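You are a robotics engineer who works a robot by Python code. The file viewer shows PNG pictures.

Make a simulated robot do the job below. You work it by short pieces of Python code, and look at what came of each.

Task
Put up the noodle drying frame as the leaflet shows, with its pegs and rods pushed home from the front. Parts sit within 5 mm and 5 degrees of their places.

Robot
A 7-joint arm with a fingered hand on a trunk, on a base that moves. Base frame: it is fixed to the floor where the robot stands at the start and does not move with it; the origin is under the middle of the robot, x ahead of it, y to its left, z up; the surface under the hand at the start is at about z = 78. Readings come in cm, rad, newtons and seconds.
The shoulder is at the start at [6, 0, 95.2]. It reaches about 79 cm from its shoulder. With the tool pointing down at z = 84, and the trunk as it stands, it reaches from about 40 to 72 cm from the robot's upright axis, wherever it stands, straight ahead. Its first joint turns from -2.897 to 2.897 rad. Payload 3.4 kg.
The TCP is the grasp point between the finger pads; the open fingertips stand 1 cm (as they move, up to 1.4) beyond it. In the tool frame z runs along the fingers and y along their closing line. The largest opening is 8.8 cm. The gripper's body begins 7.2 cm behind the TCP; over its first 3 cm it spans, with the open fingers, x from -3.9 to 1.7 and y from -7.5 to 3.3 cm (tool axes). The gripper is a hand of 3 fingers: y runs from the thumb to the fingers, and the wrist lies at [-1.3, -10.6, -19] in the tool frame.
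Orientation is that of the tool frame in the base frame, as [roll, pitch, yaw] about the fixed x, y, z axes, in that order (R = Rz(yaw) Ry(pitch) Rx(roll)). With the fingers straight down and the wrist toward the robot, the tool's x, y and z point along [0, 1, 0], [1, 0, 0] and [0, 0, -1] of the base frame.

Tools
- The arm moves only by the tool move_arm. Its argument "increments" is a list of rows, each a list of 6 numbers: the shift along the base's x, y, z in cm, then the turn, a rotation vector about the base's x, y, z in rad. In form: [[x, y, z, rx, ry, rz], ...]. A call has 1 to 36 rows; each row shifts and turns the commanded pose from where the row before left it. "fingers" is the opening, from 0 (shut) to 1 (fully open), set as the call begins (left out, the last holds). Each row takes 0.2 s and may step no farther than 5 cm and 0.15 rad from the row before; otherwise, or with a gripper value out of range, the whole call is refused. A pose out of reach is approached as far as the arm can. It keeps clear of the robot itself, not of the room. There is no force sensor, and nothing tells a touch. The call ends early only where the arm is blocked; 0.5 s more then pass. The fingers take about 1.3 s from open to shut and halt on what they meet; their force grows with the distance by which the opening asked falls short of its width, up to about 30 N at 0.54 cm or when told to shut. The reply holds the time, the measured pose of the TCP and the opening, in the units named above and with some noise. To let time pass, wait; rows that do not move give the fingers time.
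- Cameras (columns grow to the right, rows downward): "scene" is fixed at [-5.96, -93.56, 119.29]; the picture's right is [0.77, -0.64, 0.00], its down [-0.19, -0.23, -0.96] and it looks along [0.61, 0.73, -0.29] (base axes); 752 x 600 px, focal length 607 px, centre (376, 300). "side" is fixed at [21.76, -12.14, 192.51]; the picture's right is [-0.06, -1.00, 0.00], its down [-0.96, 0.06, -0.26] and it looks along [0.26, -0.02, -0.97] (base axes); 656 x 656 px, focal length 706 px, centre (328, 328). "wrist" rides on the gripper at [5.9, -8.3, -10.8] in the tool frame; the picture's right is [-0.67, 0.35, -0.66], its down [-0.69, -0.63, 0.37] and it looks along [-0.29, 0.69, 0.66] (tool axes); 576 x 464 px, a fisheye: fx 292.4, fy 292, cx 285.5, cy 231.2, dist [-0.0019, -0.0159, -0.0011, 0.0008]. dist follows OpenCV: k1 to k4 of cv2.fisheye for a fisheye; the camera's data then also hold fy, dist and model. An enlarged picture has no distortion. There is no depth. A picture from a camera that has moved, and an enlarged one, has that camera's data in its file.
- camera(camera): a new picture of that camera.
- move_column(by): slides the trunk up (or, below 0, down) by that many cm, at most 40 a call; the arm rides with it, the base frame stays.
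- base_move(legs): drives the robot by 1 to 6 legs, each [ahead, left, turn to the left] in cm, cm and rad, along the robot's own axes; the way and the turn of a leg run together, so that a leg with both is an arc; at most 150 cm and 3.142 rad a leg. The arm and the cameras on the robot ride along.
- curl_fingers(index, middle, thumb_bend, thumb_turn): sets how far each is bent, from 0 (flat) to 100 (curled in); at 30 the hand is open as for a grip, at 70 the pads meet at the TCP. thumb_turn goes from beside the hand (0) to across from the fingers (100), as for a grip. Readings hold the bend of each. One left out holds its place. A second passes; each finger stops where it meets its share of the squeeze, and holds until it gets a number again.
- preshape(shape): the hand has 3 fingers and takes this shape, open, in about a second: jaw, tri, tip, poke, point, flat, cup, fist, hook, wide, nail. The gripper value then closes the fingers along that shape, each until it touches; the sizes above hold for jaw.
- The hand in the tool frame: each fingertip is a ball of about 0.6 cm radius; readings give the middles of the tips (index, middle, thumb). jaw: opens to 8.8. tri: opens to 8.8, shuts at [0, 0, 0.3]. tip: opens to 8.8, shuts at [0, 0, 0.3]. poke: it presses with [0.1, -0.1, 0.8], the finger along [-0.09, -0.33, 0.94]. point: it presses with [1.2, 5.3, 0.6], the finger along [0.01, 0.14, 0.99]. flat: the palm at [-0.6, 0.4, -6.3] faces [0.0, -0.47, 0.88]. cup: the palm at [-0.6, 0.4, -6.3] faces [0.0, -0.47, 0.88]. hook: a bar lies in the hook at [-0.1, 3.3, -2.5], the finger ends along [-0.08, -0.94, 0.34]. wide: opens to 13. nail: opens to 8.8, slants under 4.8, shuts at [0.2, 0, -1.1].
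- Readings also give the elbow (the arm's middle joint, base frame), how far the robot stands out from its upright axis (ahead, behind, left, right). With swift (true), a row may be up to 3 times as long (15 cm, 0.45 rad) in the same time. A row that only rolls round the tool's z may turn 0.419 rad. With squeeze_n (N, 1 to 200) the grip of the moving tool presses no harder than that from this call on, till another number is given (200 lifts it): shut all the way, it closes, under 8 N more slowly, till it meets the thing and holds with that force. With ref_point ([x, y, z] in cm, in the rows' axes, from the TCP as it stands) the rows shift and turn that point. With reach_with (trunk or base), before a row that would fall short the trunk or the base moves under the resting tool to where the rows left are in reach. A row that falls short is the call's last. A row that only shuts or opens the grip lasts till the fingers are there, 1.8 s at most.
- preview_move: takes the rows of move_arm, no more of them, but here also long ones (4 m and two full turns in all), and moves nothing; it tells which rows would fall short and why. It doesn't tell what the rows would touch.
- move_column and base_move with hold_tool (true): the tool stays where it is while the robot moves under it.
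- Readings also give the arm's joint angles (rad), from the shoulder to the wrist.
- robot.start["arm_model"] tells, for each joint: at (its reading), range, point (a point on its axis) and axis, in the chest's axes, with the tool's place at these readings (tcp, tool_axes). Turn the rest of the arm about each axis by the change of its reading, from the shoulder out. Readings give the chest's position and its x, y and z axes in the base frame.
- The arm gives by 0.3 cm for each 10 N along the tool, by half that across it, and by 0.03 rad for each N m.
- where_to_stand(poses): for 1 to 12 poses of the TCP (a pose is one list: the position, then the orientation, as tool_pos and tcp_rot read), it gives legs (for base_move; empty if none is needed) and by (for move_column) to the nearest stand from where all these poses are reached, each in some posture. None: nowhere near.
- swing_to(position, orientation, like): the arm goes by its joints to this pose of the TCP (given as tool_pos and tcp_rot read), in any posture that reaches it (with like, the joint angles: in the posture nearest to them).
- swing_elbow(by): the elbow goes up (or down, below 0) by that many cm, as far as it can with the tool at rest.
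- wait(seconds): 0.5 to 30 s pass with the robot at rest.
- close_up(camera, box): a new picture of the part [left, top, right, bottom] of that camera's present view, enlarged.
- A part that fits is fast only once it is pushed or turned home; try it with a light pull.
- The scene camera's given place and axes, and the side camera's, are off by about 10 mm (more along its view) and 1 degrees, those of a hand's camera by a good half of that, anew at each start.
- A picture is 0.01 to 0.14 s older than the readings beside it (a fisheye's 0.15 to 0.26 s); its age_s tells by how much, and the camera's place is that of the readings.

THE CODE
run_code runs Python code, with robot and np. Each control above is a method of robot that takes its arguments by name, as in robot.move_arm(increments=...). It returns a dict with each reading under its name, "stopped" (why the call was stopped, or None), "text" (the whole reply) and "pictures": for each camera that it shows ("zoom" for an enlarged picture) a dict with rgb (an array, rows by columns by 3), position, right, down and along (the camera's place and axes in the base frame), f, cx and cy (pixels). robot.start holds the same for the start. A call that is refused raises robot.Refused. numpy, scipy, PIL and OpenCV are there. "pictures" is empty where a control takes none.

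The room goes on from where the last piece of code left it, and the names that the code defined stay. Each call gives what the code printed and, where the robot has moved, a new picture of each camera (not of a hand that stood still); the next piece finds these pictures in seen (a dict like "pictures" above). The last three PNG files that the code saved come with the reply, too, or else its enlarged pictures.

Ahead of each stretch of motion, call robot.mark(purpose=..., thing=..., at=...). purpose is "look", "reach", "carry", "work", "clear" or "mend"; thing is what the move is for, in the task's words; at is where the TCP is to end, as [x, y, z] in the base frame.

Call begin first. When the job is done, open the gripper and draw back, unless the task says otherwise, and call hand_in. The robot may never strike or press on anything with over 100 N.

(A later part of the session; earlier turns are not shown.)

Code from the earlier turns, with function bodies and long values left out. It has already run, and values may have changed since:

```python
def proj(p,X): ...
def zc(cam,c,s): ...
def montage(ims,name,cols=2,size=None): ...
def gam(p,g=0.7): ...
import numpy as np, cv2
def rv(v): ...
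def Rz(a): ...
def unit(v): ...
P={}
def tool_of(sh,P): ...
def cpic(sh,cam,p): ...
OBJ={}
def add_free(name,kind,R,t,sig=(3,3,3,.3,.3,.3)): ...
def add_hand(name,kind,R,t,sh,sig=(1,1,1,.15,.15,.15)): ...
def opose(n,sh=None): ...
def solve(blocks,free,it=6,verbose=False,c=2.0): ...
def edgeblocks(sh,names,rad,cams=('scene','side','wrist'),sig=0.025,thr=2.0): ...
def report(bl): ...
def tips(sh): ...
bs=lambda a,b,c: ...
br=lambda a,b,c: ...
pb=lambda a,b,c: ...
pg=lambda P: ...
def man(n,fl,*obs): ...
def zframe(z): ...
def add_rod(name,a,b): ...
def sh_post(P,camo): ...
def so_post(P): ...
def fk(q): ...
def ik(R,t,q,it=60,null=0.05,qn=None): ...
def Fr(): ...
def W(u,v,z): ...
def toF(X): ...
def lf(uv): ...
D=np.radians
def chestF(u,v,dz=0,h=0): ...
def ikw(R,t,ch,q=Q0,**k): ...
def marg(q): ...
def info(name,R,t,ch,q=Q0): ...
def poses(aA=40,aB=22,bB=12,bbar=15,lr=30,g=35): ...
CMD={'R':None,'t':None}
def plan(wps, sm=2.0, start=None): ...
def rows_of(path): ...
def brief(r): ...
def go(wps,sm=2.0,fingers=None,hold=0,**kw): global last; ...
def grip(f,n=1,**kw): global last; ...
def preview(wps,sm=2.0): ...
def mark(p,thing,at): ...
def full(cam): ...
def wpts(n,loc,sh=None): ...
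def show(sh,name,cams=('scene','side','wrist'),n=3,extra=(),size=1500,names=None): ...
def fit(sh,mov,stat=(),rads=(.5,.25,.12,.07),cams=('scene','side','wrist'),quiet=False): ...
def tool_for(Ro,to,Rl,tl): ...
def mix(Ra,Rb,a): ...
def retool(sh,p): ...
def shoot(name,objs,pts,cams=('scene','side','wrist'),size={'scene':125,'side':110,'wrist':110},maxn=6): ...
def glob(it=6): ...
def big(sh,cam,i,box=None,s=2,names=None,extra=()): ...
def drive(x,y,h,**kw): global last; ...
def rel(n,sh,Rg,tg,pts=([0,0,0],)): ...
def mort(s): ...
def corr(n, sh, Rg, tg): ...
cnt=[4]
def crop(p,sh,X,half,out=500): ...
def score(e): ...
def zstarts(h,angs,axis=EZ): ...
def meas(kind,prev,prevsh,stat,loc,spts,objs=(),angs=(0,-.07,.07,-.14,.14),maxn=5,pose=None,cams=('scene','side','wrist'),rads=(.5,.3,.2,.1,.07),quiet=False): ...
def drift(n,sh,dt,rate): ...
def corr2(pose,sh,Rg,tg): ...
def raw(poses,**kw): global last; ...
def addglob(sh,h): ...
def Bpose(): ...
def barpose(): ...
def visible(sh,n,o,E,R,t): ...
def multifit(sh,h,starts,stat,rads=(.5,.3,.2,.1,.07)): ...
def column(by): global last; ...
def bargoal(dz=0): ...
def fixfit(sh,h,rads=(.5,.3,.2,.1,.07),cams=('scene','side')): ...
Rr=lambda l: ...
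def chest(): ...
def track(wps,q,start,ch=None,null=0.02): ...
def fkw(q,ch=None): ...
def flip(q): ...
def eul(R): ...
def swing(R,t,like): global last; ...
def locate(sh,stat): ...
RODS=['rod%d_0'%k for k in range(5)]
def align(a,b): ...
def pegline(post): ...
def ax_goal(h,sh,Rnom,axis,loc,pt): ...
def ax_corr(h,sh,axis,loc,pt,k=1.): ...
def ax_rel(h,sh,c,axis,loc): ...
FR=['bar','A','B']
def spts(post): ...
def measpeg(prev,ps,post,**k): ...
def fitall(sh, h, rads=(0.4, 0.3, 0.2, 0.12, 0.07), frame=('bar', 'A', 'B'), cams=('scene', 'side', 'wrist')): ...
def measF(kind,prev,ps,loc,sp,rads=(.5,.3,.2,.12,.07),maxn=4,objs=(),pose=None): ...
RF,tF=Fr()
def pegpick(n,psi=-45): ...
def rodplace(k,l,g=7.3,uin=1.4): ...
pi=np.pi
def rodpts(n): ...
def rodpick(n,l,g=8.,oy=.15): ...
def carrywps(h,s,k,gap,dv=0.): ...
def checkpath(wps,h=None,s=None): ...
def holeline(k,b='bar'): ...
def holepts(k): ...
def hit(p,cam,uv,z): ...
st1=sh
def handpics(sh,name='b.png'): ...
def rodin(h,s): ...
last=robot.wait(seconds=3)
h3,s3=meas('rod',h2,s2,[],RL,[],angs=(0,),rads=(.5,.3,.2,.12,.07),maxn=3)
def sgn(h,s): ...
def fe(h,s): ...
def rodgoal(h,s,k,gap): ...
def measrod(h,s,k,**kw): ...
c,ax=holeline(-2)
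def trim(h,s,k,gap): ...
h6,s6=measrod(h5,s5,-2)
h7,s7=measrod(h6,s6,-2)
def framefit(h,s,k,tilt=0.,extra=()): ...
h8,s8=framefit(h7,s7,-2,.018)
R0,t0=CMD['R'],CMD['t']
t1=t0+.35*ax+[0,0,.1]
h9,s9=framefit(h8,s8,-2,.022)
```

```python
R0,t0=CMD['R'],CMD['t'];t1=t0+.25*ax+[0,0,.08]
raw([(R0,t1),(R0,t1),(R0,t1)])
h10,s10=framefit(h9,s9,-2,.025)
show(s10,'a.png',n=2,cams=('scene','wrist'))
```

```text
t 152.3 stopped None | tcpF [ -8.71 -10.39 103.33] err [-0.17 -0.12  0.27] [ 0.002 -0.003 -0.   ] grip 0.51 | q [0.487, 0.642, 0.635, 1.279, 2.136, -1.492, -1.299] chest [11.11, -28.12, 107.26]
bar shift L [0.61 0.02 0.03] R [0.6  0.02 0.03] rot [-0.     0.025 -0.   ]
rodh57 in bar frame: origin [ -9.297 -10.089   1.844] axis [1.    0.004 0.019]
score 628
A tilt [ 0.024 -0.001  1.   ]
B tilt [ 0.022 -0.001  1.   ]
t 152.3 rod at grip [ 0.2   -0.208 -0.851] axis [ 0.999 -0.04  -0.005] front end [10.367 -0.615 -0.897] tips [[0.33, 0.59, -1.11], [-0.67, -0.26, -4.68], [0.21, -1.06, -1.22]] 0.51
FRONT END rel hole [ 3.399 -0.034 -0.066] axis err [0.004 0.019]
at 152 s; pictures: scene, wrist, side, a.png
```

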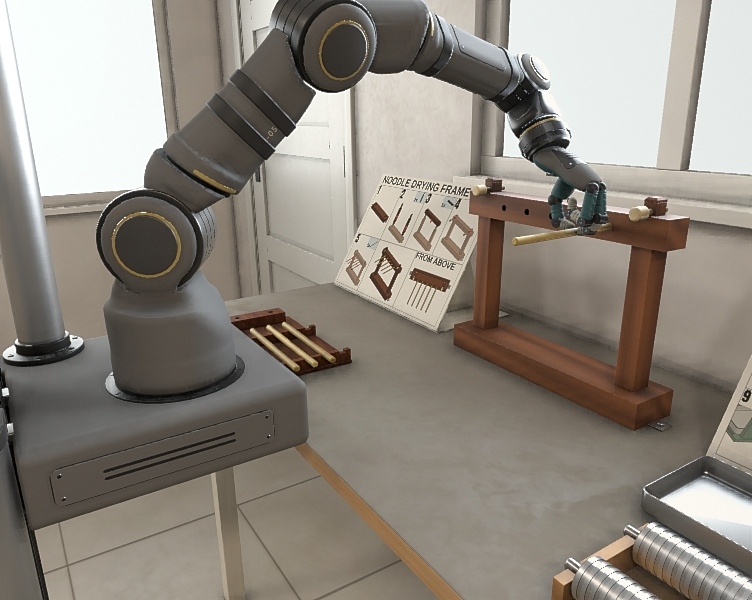

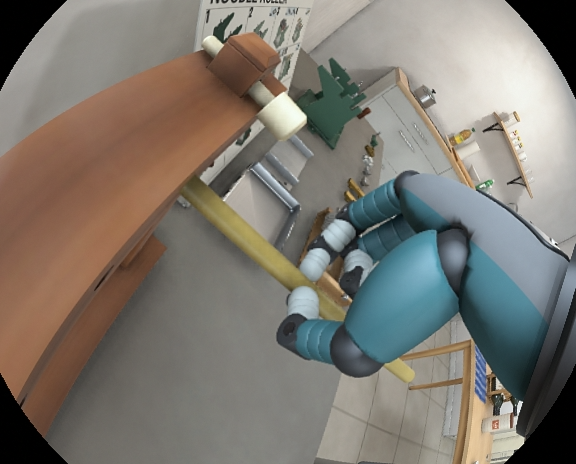

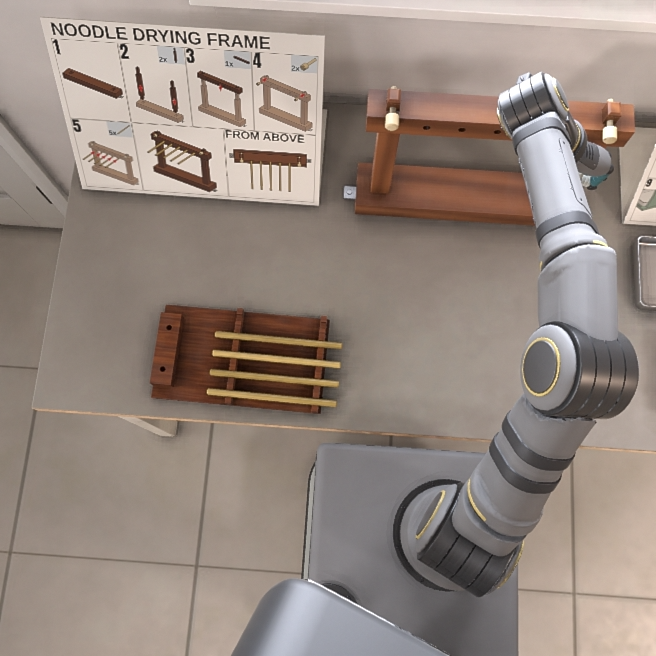

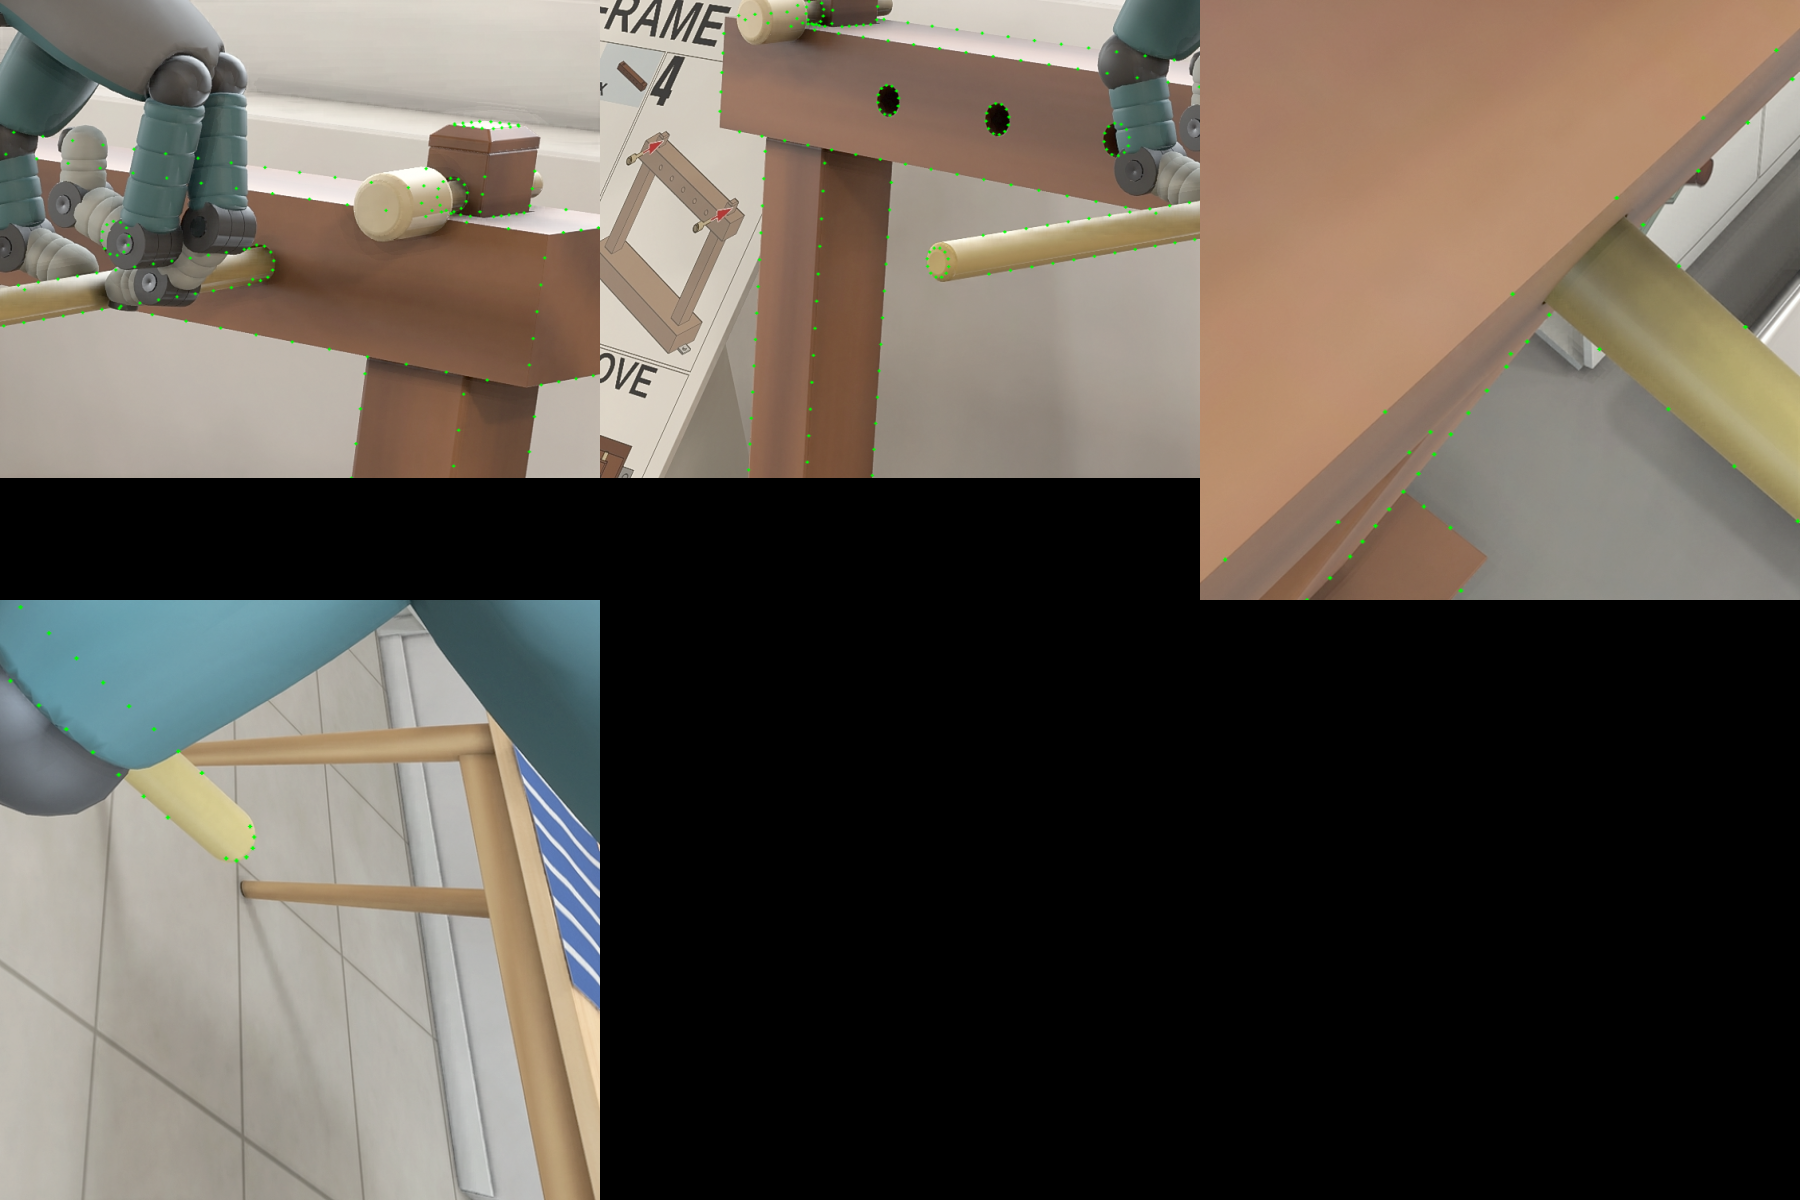

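```python
R0,t0=CMD['R'],CMD['t'];t1=t0-.62*ax-[0,0,.1]
mark('clear','first rod',t1+[0,0,3])
raw([(R0,t0+(t1-t0)*f) for f in(.33,.66,1.)])
h11,s11=framefit(h10,s10,-2,.003)
```

```text
t 153.3 stopped None | tcpF [ -9.33 -10.36 103.14] err [-0.17 -0.08  0.18] [ 0.002 -0.003 -0.   ] grip 0.51 | q [0.501, 0.62, 0.639, 1.318, 2.143, -1.478, -1.286] chest [11.14, -28.12, 107.26]
bar shift L [0.14 0.01 0.01] R [0.11 0.01 0.01] rot [-0.     0.006 -0.001]
rodh58 in bar frame: origin [ -9.228 -10.055   1.866] axis [1.    0.001 0.018]
score 606
A tilt [ 0.006 -0.001  1.   ]
B tilt [ 0.003 -0.001  1.   ]
t 153.3 rod at grip [ 0.2   -0.216 -0.848] axis [ 0.999 -0.038 -0.019] front end [10.442 -0.601 -1.038] tips [[0.33, 0.59, -1.11], [-0.67, -0.26, -4.68], [0.19, -1.2, -1.22]] 0.51
FRONT END rel hole [ 3.469 -0.028  0.005] axis err [0.001 0.018]
at 153 s; pictures: scene, wrist, side, 989_zoom.png, 990_zoom.png, 991_zoom.png
```

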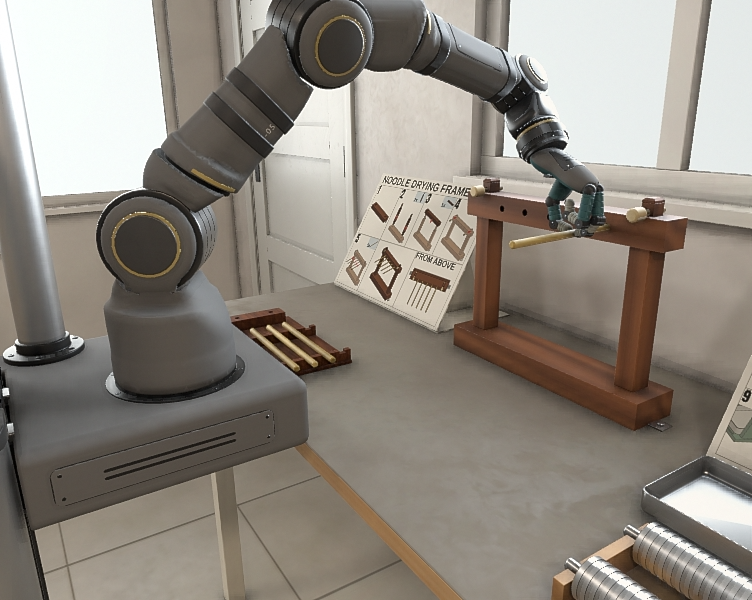

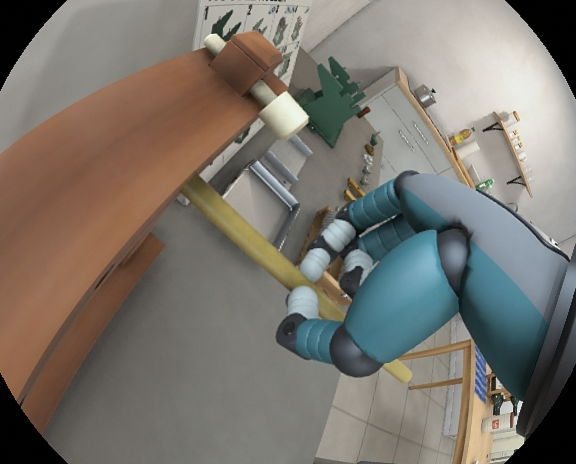

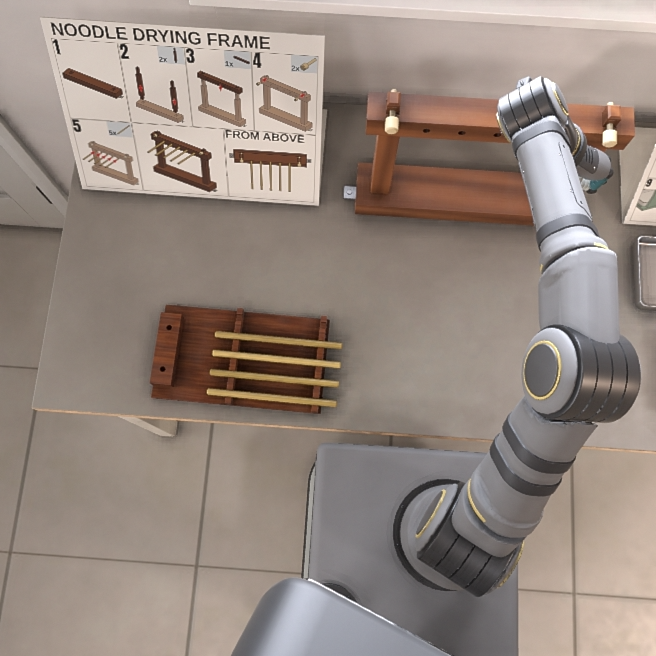

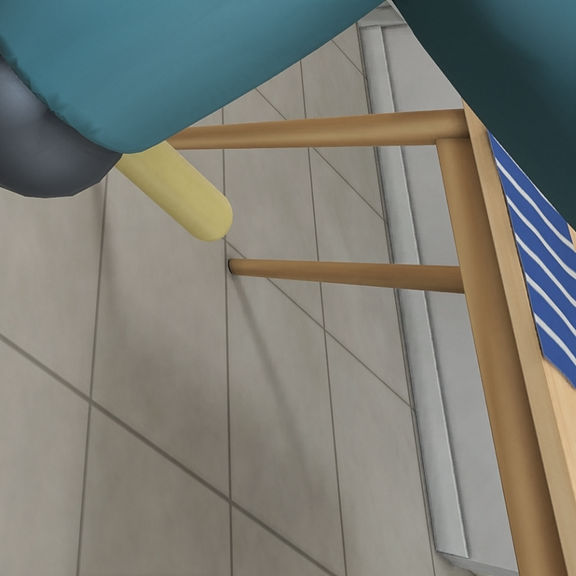

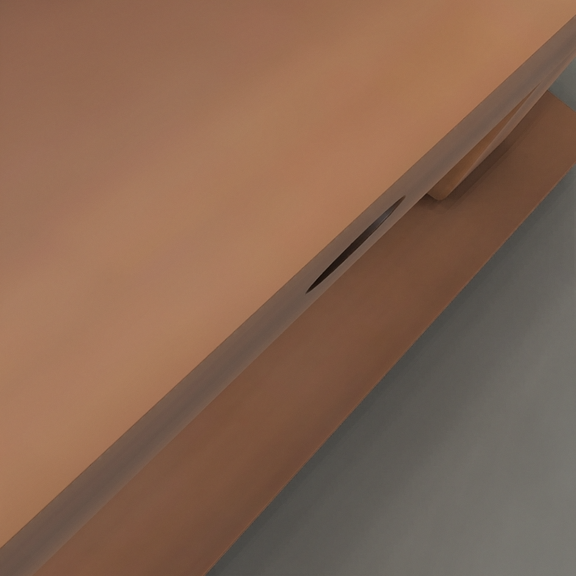

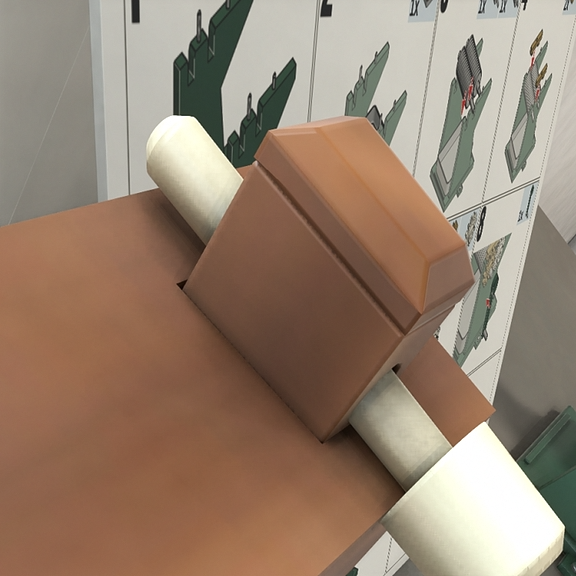

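```python
from scipy.optimize import least_squares
pw=zc('wrist',(305,285),130);print(pw['rgb'].shape)
cpw=cpic(s11,'wrist',pw);Rn,tn=tool_of(s11,P)
def pw_(x): return proj(cpw,np.array([tn+Rn@np.array(x)]))[0]
print('check tips',pw_([.23,-1.71,-1.16]),pw_([.19,1.66,-1.1]))
Rt,tt=tool_of(st1,P);cps=cpic(st1,'scene',st1['full']['scene']);uv0=proj(cps,np.array([tt+Rt@[.23,-1.71,-1.16]]))[0]
def ps_(x): return (proj(cps,np.array([tt+Rt@np.array(x)]))[0]-uv0)*750/48+[472,233]
print('check',ps_([.19,1.66,-1.1]))
for nm,a,b in[('thumb IP open',(583,130),(185,515)),('index DIP open',(303,385),(355,45))]:
    r=least_squares(lambda x:np.r_[ps_(x)-a,pw_(x)-b],[1,0,-1.5]);print(nm,r.x.round(2),r.fun.round(1))
Rt,tt=tool_of(s3,P);cps=cpic(s3,'scene',s3['full']['scene']);uv0=proj(cps,np.array([tt+Rt@[.18,-1.2,-1.21]]))[0]
def ps_(x): return (proj(cps,np.array([tt+Rt@np.array(x)]))[0]-uv0)*750/48+[454,252]
for nm,a,b in[('thumb IP shut',(575,147),(210,457)),('index DIP shut',(373,373),(316,91))]:
    r=least_squares(lambda x:np.r_[ps_(x)-a,pw_(x)-b],[1,0,-1.5]);print(nm,r.x.round(2),r.fun.round(1))
uv=proj(cpic(s11,'scene',s11['full']['scene']),np.array([tn+[0,0,2]]))[0]
montage([gam(zc('scene',uv,60)),gam(pw)],'a.png',cols=2,size=1500)
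```

```text
(576, 576, 3)
check tips [243.65  387.479] [332.254 157.314]
check [324.459 354.05 ]
thumb IP open [ 0.68 -3.47 -1.72] [1.8 1.5 1.9 0.5]
index DIP open [ 0.66  3.11 -1.4 ] [0.9 0.8 1.6 0.4]
thumb IP shut [ 0.73 -2.95 -1.8 ] [0.2 0.2 0.2 0.1]
index DIP shut [ 0.84  2.08 -1.31] [1.9 1.7 3.  0.9]
at 153 s; pictures: a.png
```

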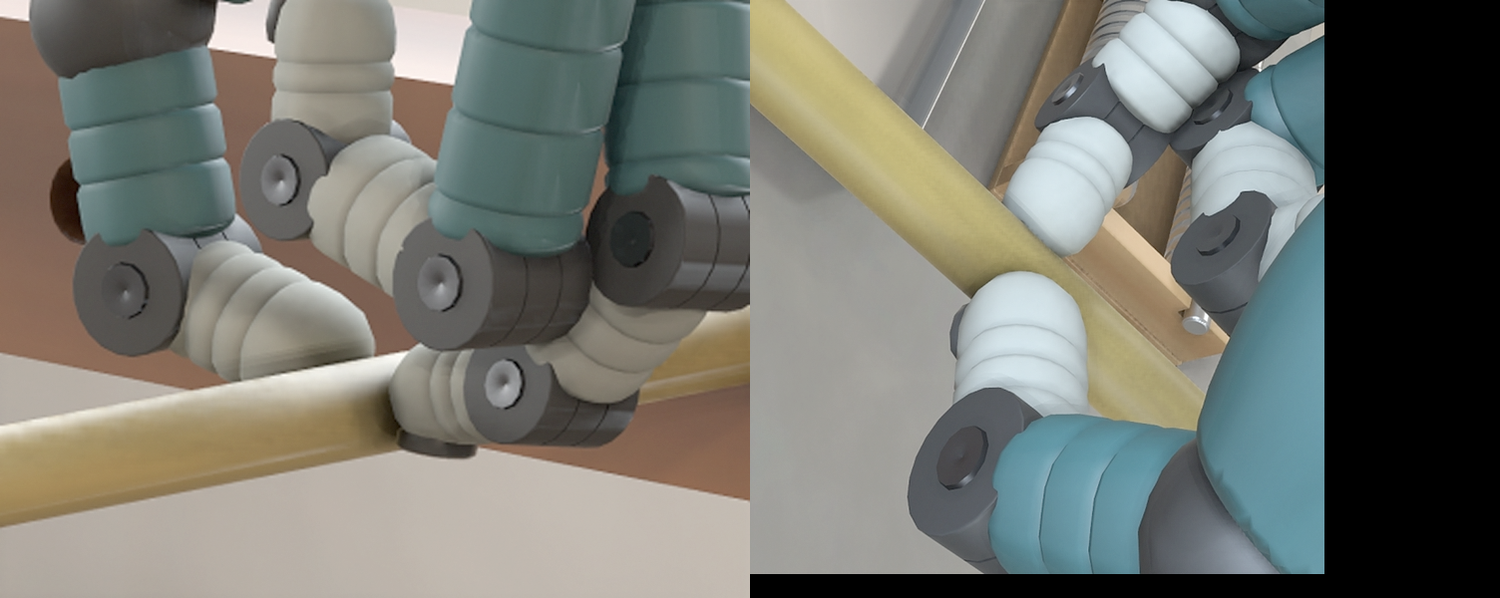

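```python
def rodpick(n,roll=20.):
    R,t=opose(n);a=unit(-R[:,2]*[1,1,0])
    Rk=align(RF[:,1],a)@RF@Rz(pi/2)@Rr(0);Rk=rv(D(roll)*a)@Rk@Rz(.035)
    return Rk,t-Rk@[.2,-.15,-1.05]
Rp,tp=rodpick(RODS[1]);print((RF.T@Rp).round(2),toF(tp),'rod in hand',(Rp.T@-opose(RODS[1])[0][:,2]).round(3))
def RPL(roll=-6.): return rv(D(roll)*RF[:,0])@RF@Rr(0)
print((RF.T@RPL()).round(2))
def backwps(n):
    R0,t0=CMD['R'],CMD['t'];Rp,tp=rodpick(n);f0=toF(t0);fp=toF(tp)
    return [(R0,t0+[0,0,2.6],1.6,.1),(mix(R0,Rp,.1),W(f0[0]-2,f0[1]+4,106),3.5,.13),(mix(R0,Rp,.62),W(.5*(f0[0]+fp[0]),max(f0[1]+10,19),97),4.4,.13),(Rp,tp-6.5*Rp[:,2],4.4,.13),(Rp,tp-2.8*Rp[:,2],2,.13)]
wps=backwps(RODS[1]);checkpath(wps)
Q=track(wps,np.array(last['joint angles']),(CMD['R'],CMD['t']))[0];print(Q[::2].round(2))
for R_,t_ in plan(wps,2,(CMD['R'],CMD['t']))[::2]: print(toF(t_).round(1),'wrist',toF(t_+R_@[-1.3,-10.6,-19]).round(1),'cam',toF(t_+R_@[5.9,-8.3,-10.8]).round(1))
info('rod4',*rodpick(RODS[4]),chest(),Q[-1]);
for k in(-1,2): info('k%d'%k,RPL(),W(-9.3,5*k,103),chest(),np.array(last['joint angles']))
```

```text
[[ 0.06  0.94 -0.34]
 [ 1.   -0.06  0.01]
 [-0.01 -0.34 -0.94]] [-28.525  29.985  79.434] rod in hand [ 0.999 -0.036 -0.002]
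[[ 1.    0.   -0.  ]
 [ 0.   -0.99 -0.1 ]
 [-0.    0.1  -0.99]]
ik err 0.0 dq 0.12 marg 0.5 19 [ 0.05  0.85  0.95  2.01  1.77 -0.87 -1.34]
d [49. 49. 50. 49. 47. 45. 43. 42. 41. 40. 40. 39. 38. 38. 37. 37. 37. 37. 37.]
[[ 0.5   0.62  0.64  1.32  2.14 -1.48 -1.29]
 [ 0.5   0.61  0.66  1.3   2.14 -1.51 -1.31]
 [ 0.54  0.48  0.74  1.46  2.2  -1.46 -1.37]
 [ 0.55  0.39  0.86  1.67  2.25 -1.34 -1.4 ]
 [ 0.5   0.38  0.97  1.8   2.26 -1.25 -1.42]
 [ 0.4   0.45  1.05  1.86  2.22 -1.19 -1.43]
 [ 0.31  0.56  1.08  1.93  2.12 -1.08 -1.43]
 [ 0.19  0.7   1.06  1.98  1.97 -0.97 -1.44]
 [ 0.09  0.81  0.99  2.    1.84 -0.89 -1.4 ]
 [ 0.05  0.85  0.95  2.01  1.77 -0.87 -1.34]]
[ -9.2 -10.3 103. ] wrist [ -9.9   0.4 122. ] cam [ -2.9  -2.2 113.7]
[ -9.2 -10.1 104.5] wrist [-10.    0.5 123.5] cam [ -3.   -2.  115.2]
[-11.1  -5.9 105.5] wrist [-12.9   4.  124.8] cam [ -5.9   2.8 116.3]
[-13.6   1.7 103.2] wrist [-16.8  10.  123. ] cam [-10.1  11.  114.2]
[-16.    9.5 100.4] wrist [-20.2  16.  120.8] cam [-14.3  18.9 111.8]
[-18.4  17.2  97.5] wrist [-23.1  21.6 118.3] cam [-18.5  26.2 109.2]
[-21.3  22.7  93.2] wrist [-26.   25.  114.3] cam [-23.1  30.9 105.4]
[-24.5  27.3  88.3] wrist [-28.6  27.6 109.7] cam [-27.6  34.4 100.9]
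[-26.9  29.9  83.9] wrist [-30.4  29.1 105.4] cam [-30.6  36.2  96.8]
[-27.6  30.   82.1] wrist [-31.1  29.1 103.6] cam [-31.3  36.2  95. ]
rod4       e 0.00 d 30.7 marg 1.12 [-0.09  0.83  0.97  2.27  1.62 -0.89 -0.89] wrist [-42.  29. 101.] elb [-37.   8. 123.]
k-1        e 0.00 d 48.3 marg 0.45 [ 0.38  0.61  0.67  1.39  2.05 -1.56 -1.13] wrist [-11.   8. 121.] elb [-40.  -1. 127.]
k2         e 0.00 d 51.8 marg 0.24 [-0.08  0.74  0.53  1.14  2.16 -1.77 -0.99] wrist [-11.  23. 121.] elb [-37.   7. 125.]
at 153 s; pictures: none, as the robot has not moved
```

```python
grip(.23,n=1)
go(wps[:1],sm=1.)
mark('reach','second rod',tp)
go(backwps(RODS[1])[1:],hold=2)
def hoverfit(n,rest):
    cnt[0]+=1;sh=shoot('v%d'%cnt[0],rest,wpts(n,[[0,0,z] for z in(-10.5,-4,10.5)])+wpts(rest[-1],[[0,0,-9]]),maxn=4)
    for rad in(.2,.1,.06):
        e=edgeblocks(sh,rest,rad,cams=('scene','side'))
    report(e);off=locate(sh,rest);return sh,off
sv,off=hoverfit(RODS[1],RODS[1:])
show(sv,'a.png',n=1,extra=tips(sv))
def checkrods(ks,pegs=True):
    ex=[holeline(k)[0]-d*holeline(k)[1] for k in ks for d in(17.4,1)]
    cnt[0]+=1;nm='c%d'%cnt[0];ob=[]
    Rb,tb=opose('bar');Rz_=np.c_[Rb[:,1],Rb[:,2],Rb[:,0]]
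    for k in ks:
        n='in%d@%s'%(k,nm);c,ax=holeline(k);add_free(n,'rod',Rz_,c-7*ax-[0,0,.1],sig=(.5,.5,.3,.03,.03,.03));ob.append(n)
    if pegs:
        for p in'AB':
            n='peg%s@%s'%(p,nm);c,ax=pegline(p);add_free(n,'peg',Rz_,c-2.2*ax,sig=(.3,.3,.2,.05,.05,.05));ob.append(n)
    pts=ex+wpts('bar',[[-2,15,4.5],[-2,-15,4.5]])+wpts('A',[[0,0,12]])+wpts('B',[[0,0,12]])
    sh=shoot(nm,FR+['base']+ob,pts,maxn=8,cams=('scene','side'))
    fitall(sh,None,(.2,.1,.06),cams=('scene','side'))
    for rad in(.3,.2,.1,.06,.05):
        e=edgeblocks(sh,ob,rad,cams=('scene','side'));solve(e,ob,c=rad/.04,it=4)
    Rb,tb=opose('bar@'+nm)
    for n in ob:
        R,t=opose(n);a=Rb.T@R[:,2];p=Rb.T@(t-tb)
        if n.startswith('in'): print(n,'depth %.2f'%((p+10.5*a)[0]+2.198),'centre',p.round(2),'axis',a.round(3),'deg %.1f'%np.degrees(np.arccos(a[0])))
        else: print(n,'head face',p.round(2),'axis',a.round(3),'deg %.1f'%np.degrees(np.arccos(a[0])))
    sh['eob']=e;return sh
sc=checkrods([-2]);report(sc['eob']);show(sc,'b.png',n=3,cams=('scene','side'))
```

```text
t 154.6 stopped None | tcpF [ -9.33 -10.36 103.12] err [-0.17 -0.08  0.16] [ 0.002 -0.003 -0.   ] grip 2.04 | q [0.501, 0.621, 0.639, 1.318, 2.143, -1.48, -1.288] chest [11.15, -28.12, 107.26]
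tips [[0.25, 1.59, -0.99], [-0.69, -0.41, -4.06], [0.2, -1.67, -1.19]] bend [71.0, 94.0, 50.0, 100.0]
t 155.6 stopped None | tcpF [ -9.22 -10.36 105.59] err [-0.06 -0.09  0.03] [ 0.002 -0.003 -0.   ] grip 2.05 | q [0.497, 0.6, 0.648, 1.264, 2.157, -1.529, -1.339] chest [11.14, -28.12, 107.26]
t 159.6 stopped None | tcpF [-27.58  29.86  82.18] err [-0.03 -0.1   0.12] [-0.002 -0.002 -0.001] grip 2.05 | q [0.01, 0.789, 0.895, 2.023, 1.829, -0.82, -1.353] chest [11.15, -28.04, 107.25]
('v59', 'scene', 'rod1_0') 60 med|r| mm 0.05 in 0.98
('v59', 'scene', 'rod2_0') 59 med|r| mm 0.06 in 0.97
('v59', 'scene', 'rod3_0') 61 med|r| mm 0.08 in 0.95
('v59', 'side', 'rod1_0') 42 med|r| mm 0.10 in 0.90
('v59', 'side', 'rod2_0') 59 med|r| mm 0.08 in 1.00
('v59', 'side', 'rod3_0') 60 med|r| mm 0.08 in 1.00
('v59', 'side', 'rod4_0') 44 med|r| mm 0.08 in 1.00
('v59', 'wrist', 'rod1_0') 37 med|r| mm 0.04 in 1.00
('v59', 'wrist', 'rod2_0') 33 med|r| mm 0.04 in 1.00
('v59', 'wrist', 'rod3_0') 29 med|r| mm 0.04 in 1.00
('v59', 'wrist', 'rod4_0') 43 med|r| mm 0.05 in 1.00
T [ 0.027  0.098  0.117 -0.001  0.001  0.002] cmd-tool [ 0.144  0.018 -0.154] [ 0.001 -0.    -0.   ]
bar shift L [ 0.1   0.02 -0.  ] R [0.01 0.02 0.  ] rot [-0.     0.    -0.003]
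in-2@c60 depth 3.38 centre [ -9.31 -10.08   1.8 ] axis [1.    0.004 0.024] deg 1.4
pegA@c60 head face [ -2.23 -14.89   4.4 ] axis [ 0.999 -0.038  0.023] deg 2.6
pegB@c60 head face [-2.21 15.05  4.4 ] axis [ 1.    -0.005  0.025] deg 1.5
('c60', 'scene', 'in-2@c60') 51 med|r| mm 0.02 in 1.00
('c60', 'scene', 'pegA@c60') 31 med|r| mm 0.15 in 1.00
('c60', 'scene', 'pegB@c60') 37 med|r| mm 0.15 in 1.00
('c60', 'side', 'in-2@c60') 50 med|r| mm 0.02 in 1.00
('c60', 'side', 'pegA@c60') 37 med|r| mm 0.14 in 1.00
('c60', 'side', 'pegB@c60') 38 med|r| mm 0.12 in 1.00
at 160 s; pictures: scene, wrist, side, a.png, b.png
```

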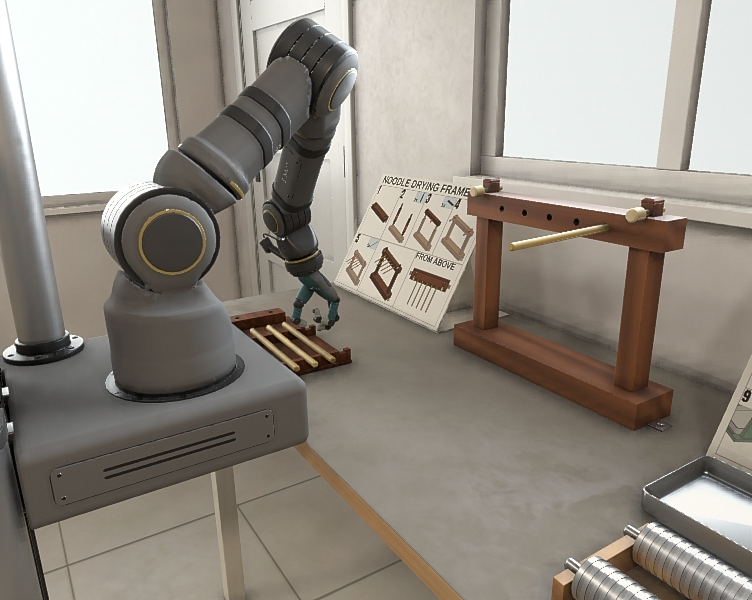

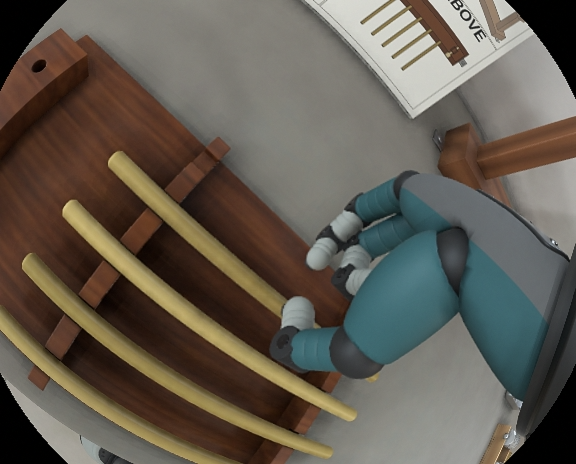

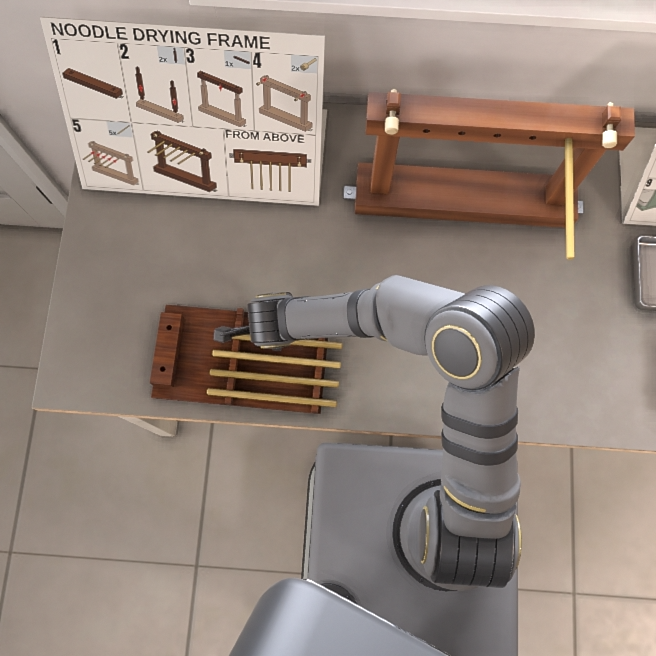

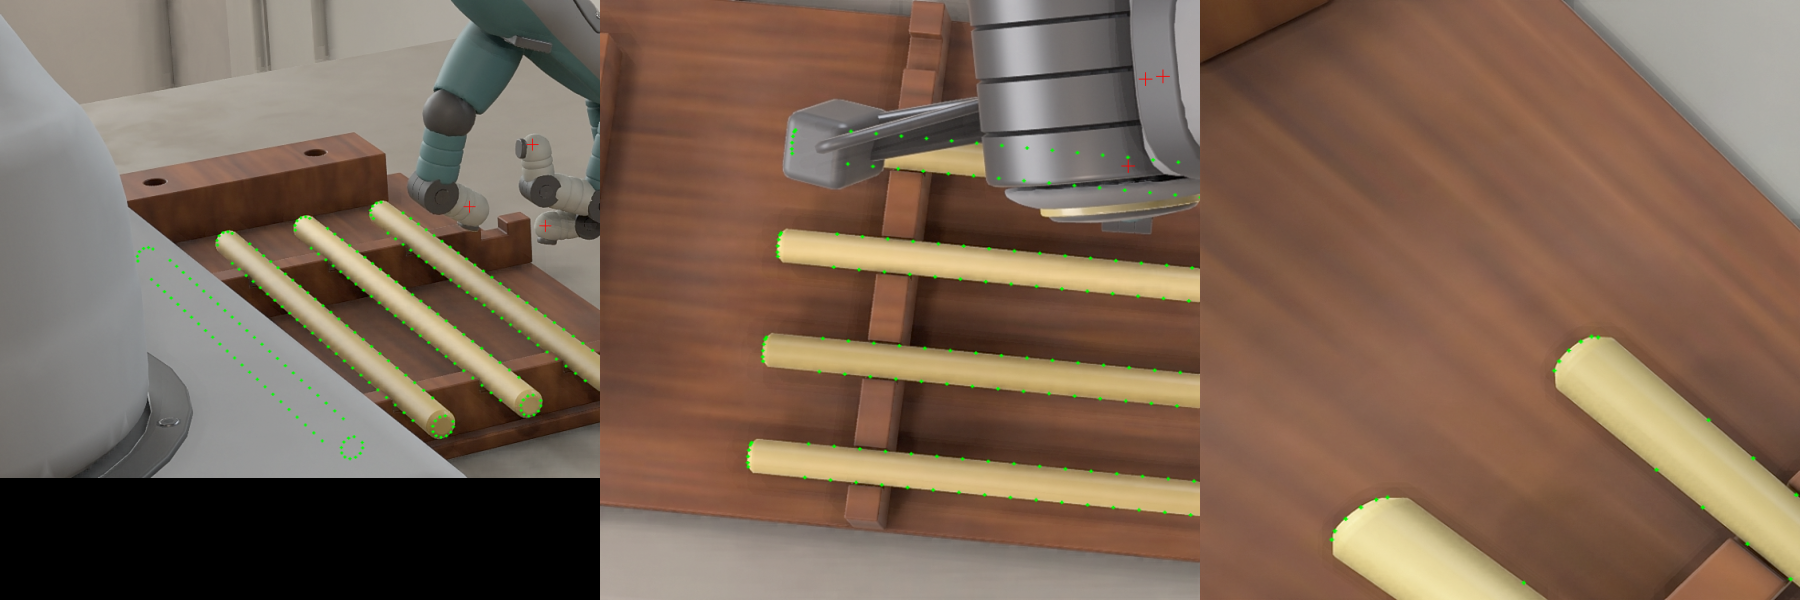

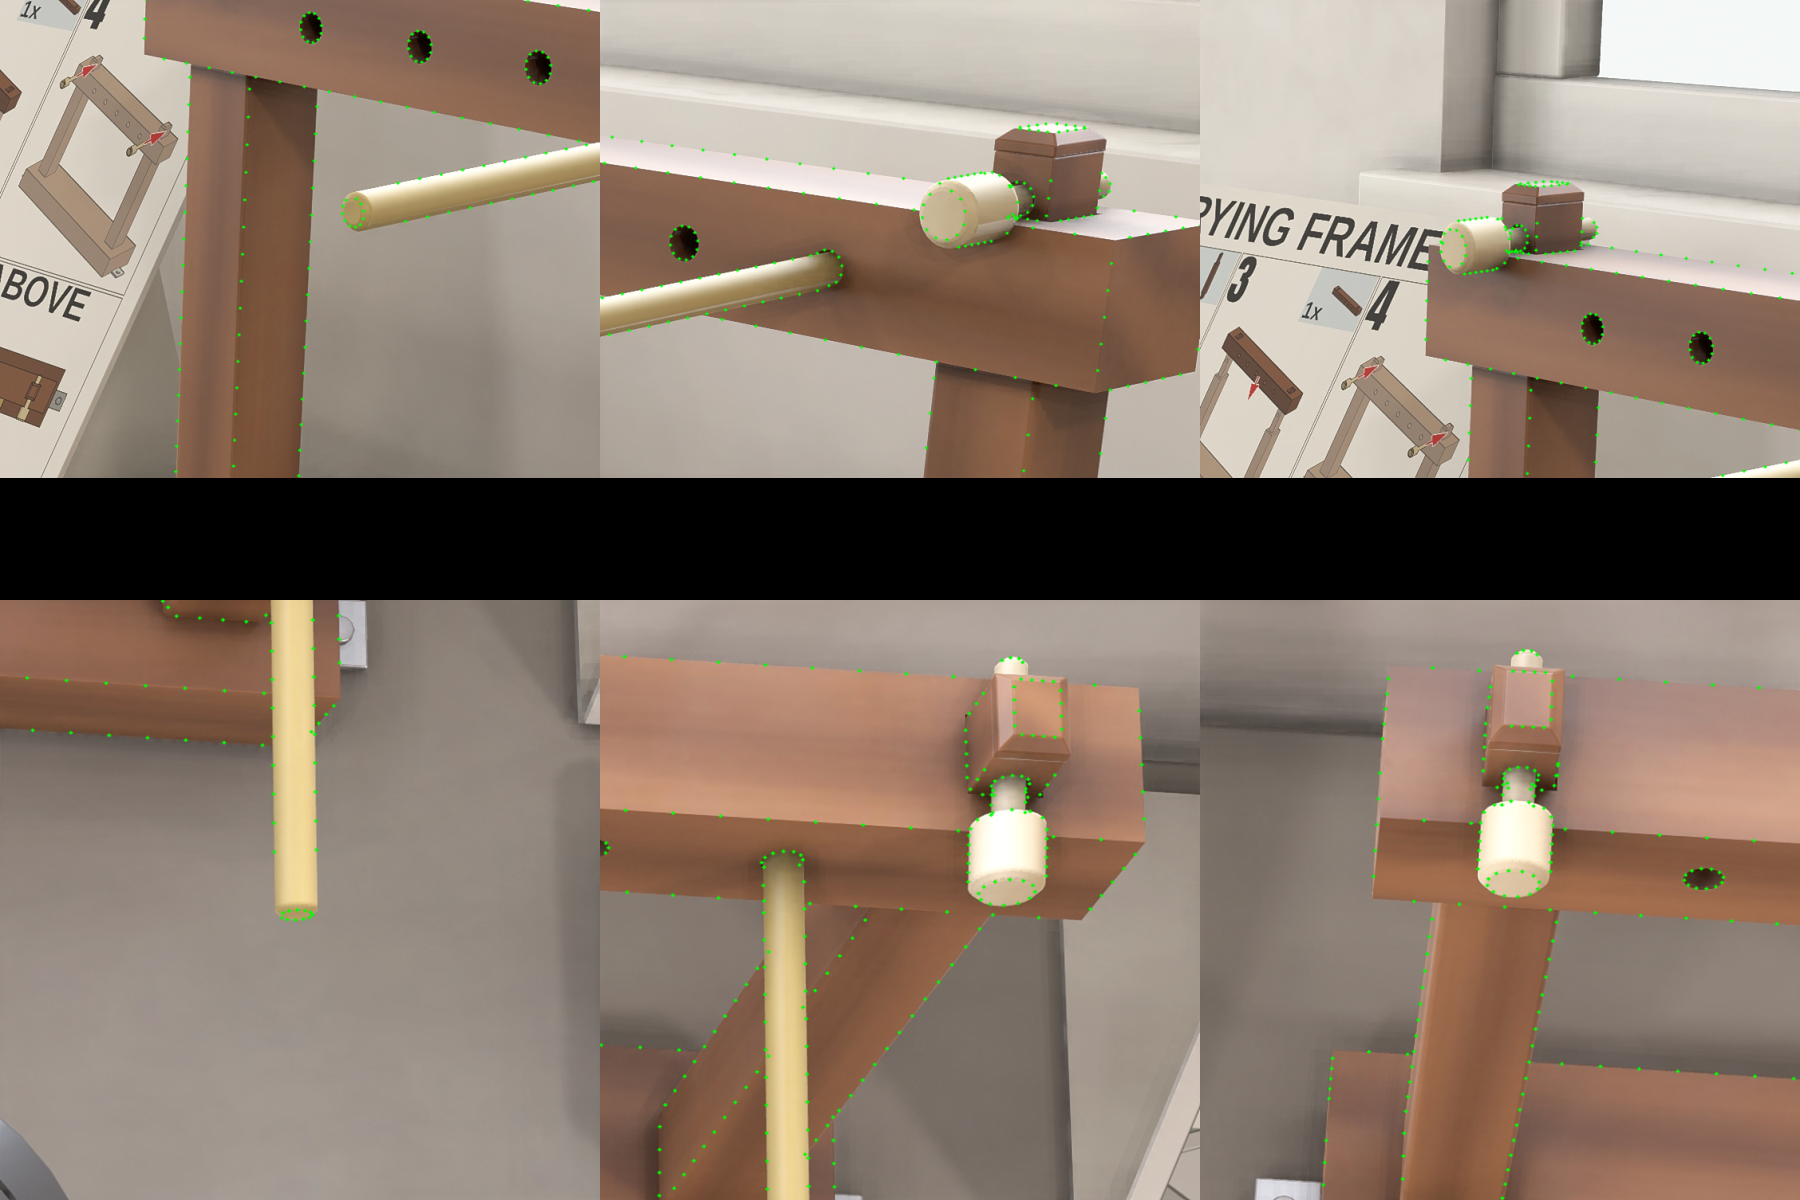

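```python
a=zc('side',(270,170),100);b=zc('scene',(431,290),70);c_=zc('wrist',(415,35),130)
montage([gam(a,.9),gam(b,.9),gam(c_,.9)],'a.png',cols=2,size=1800)
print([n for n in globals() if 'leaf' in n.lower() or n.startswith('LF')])
```

```text
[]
at 160 s; pictures: a.png
```

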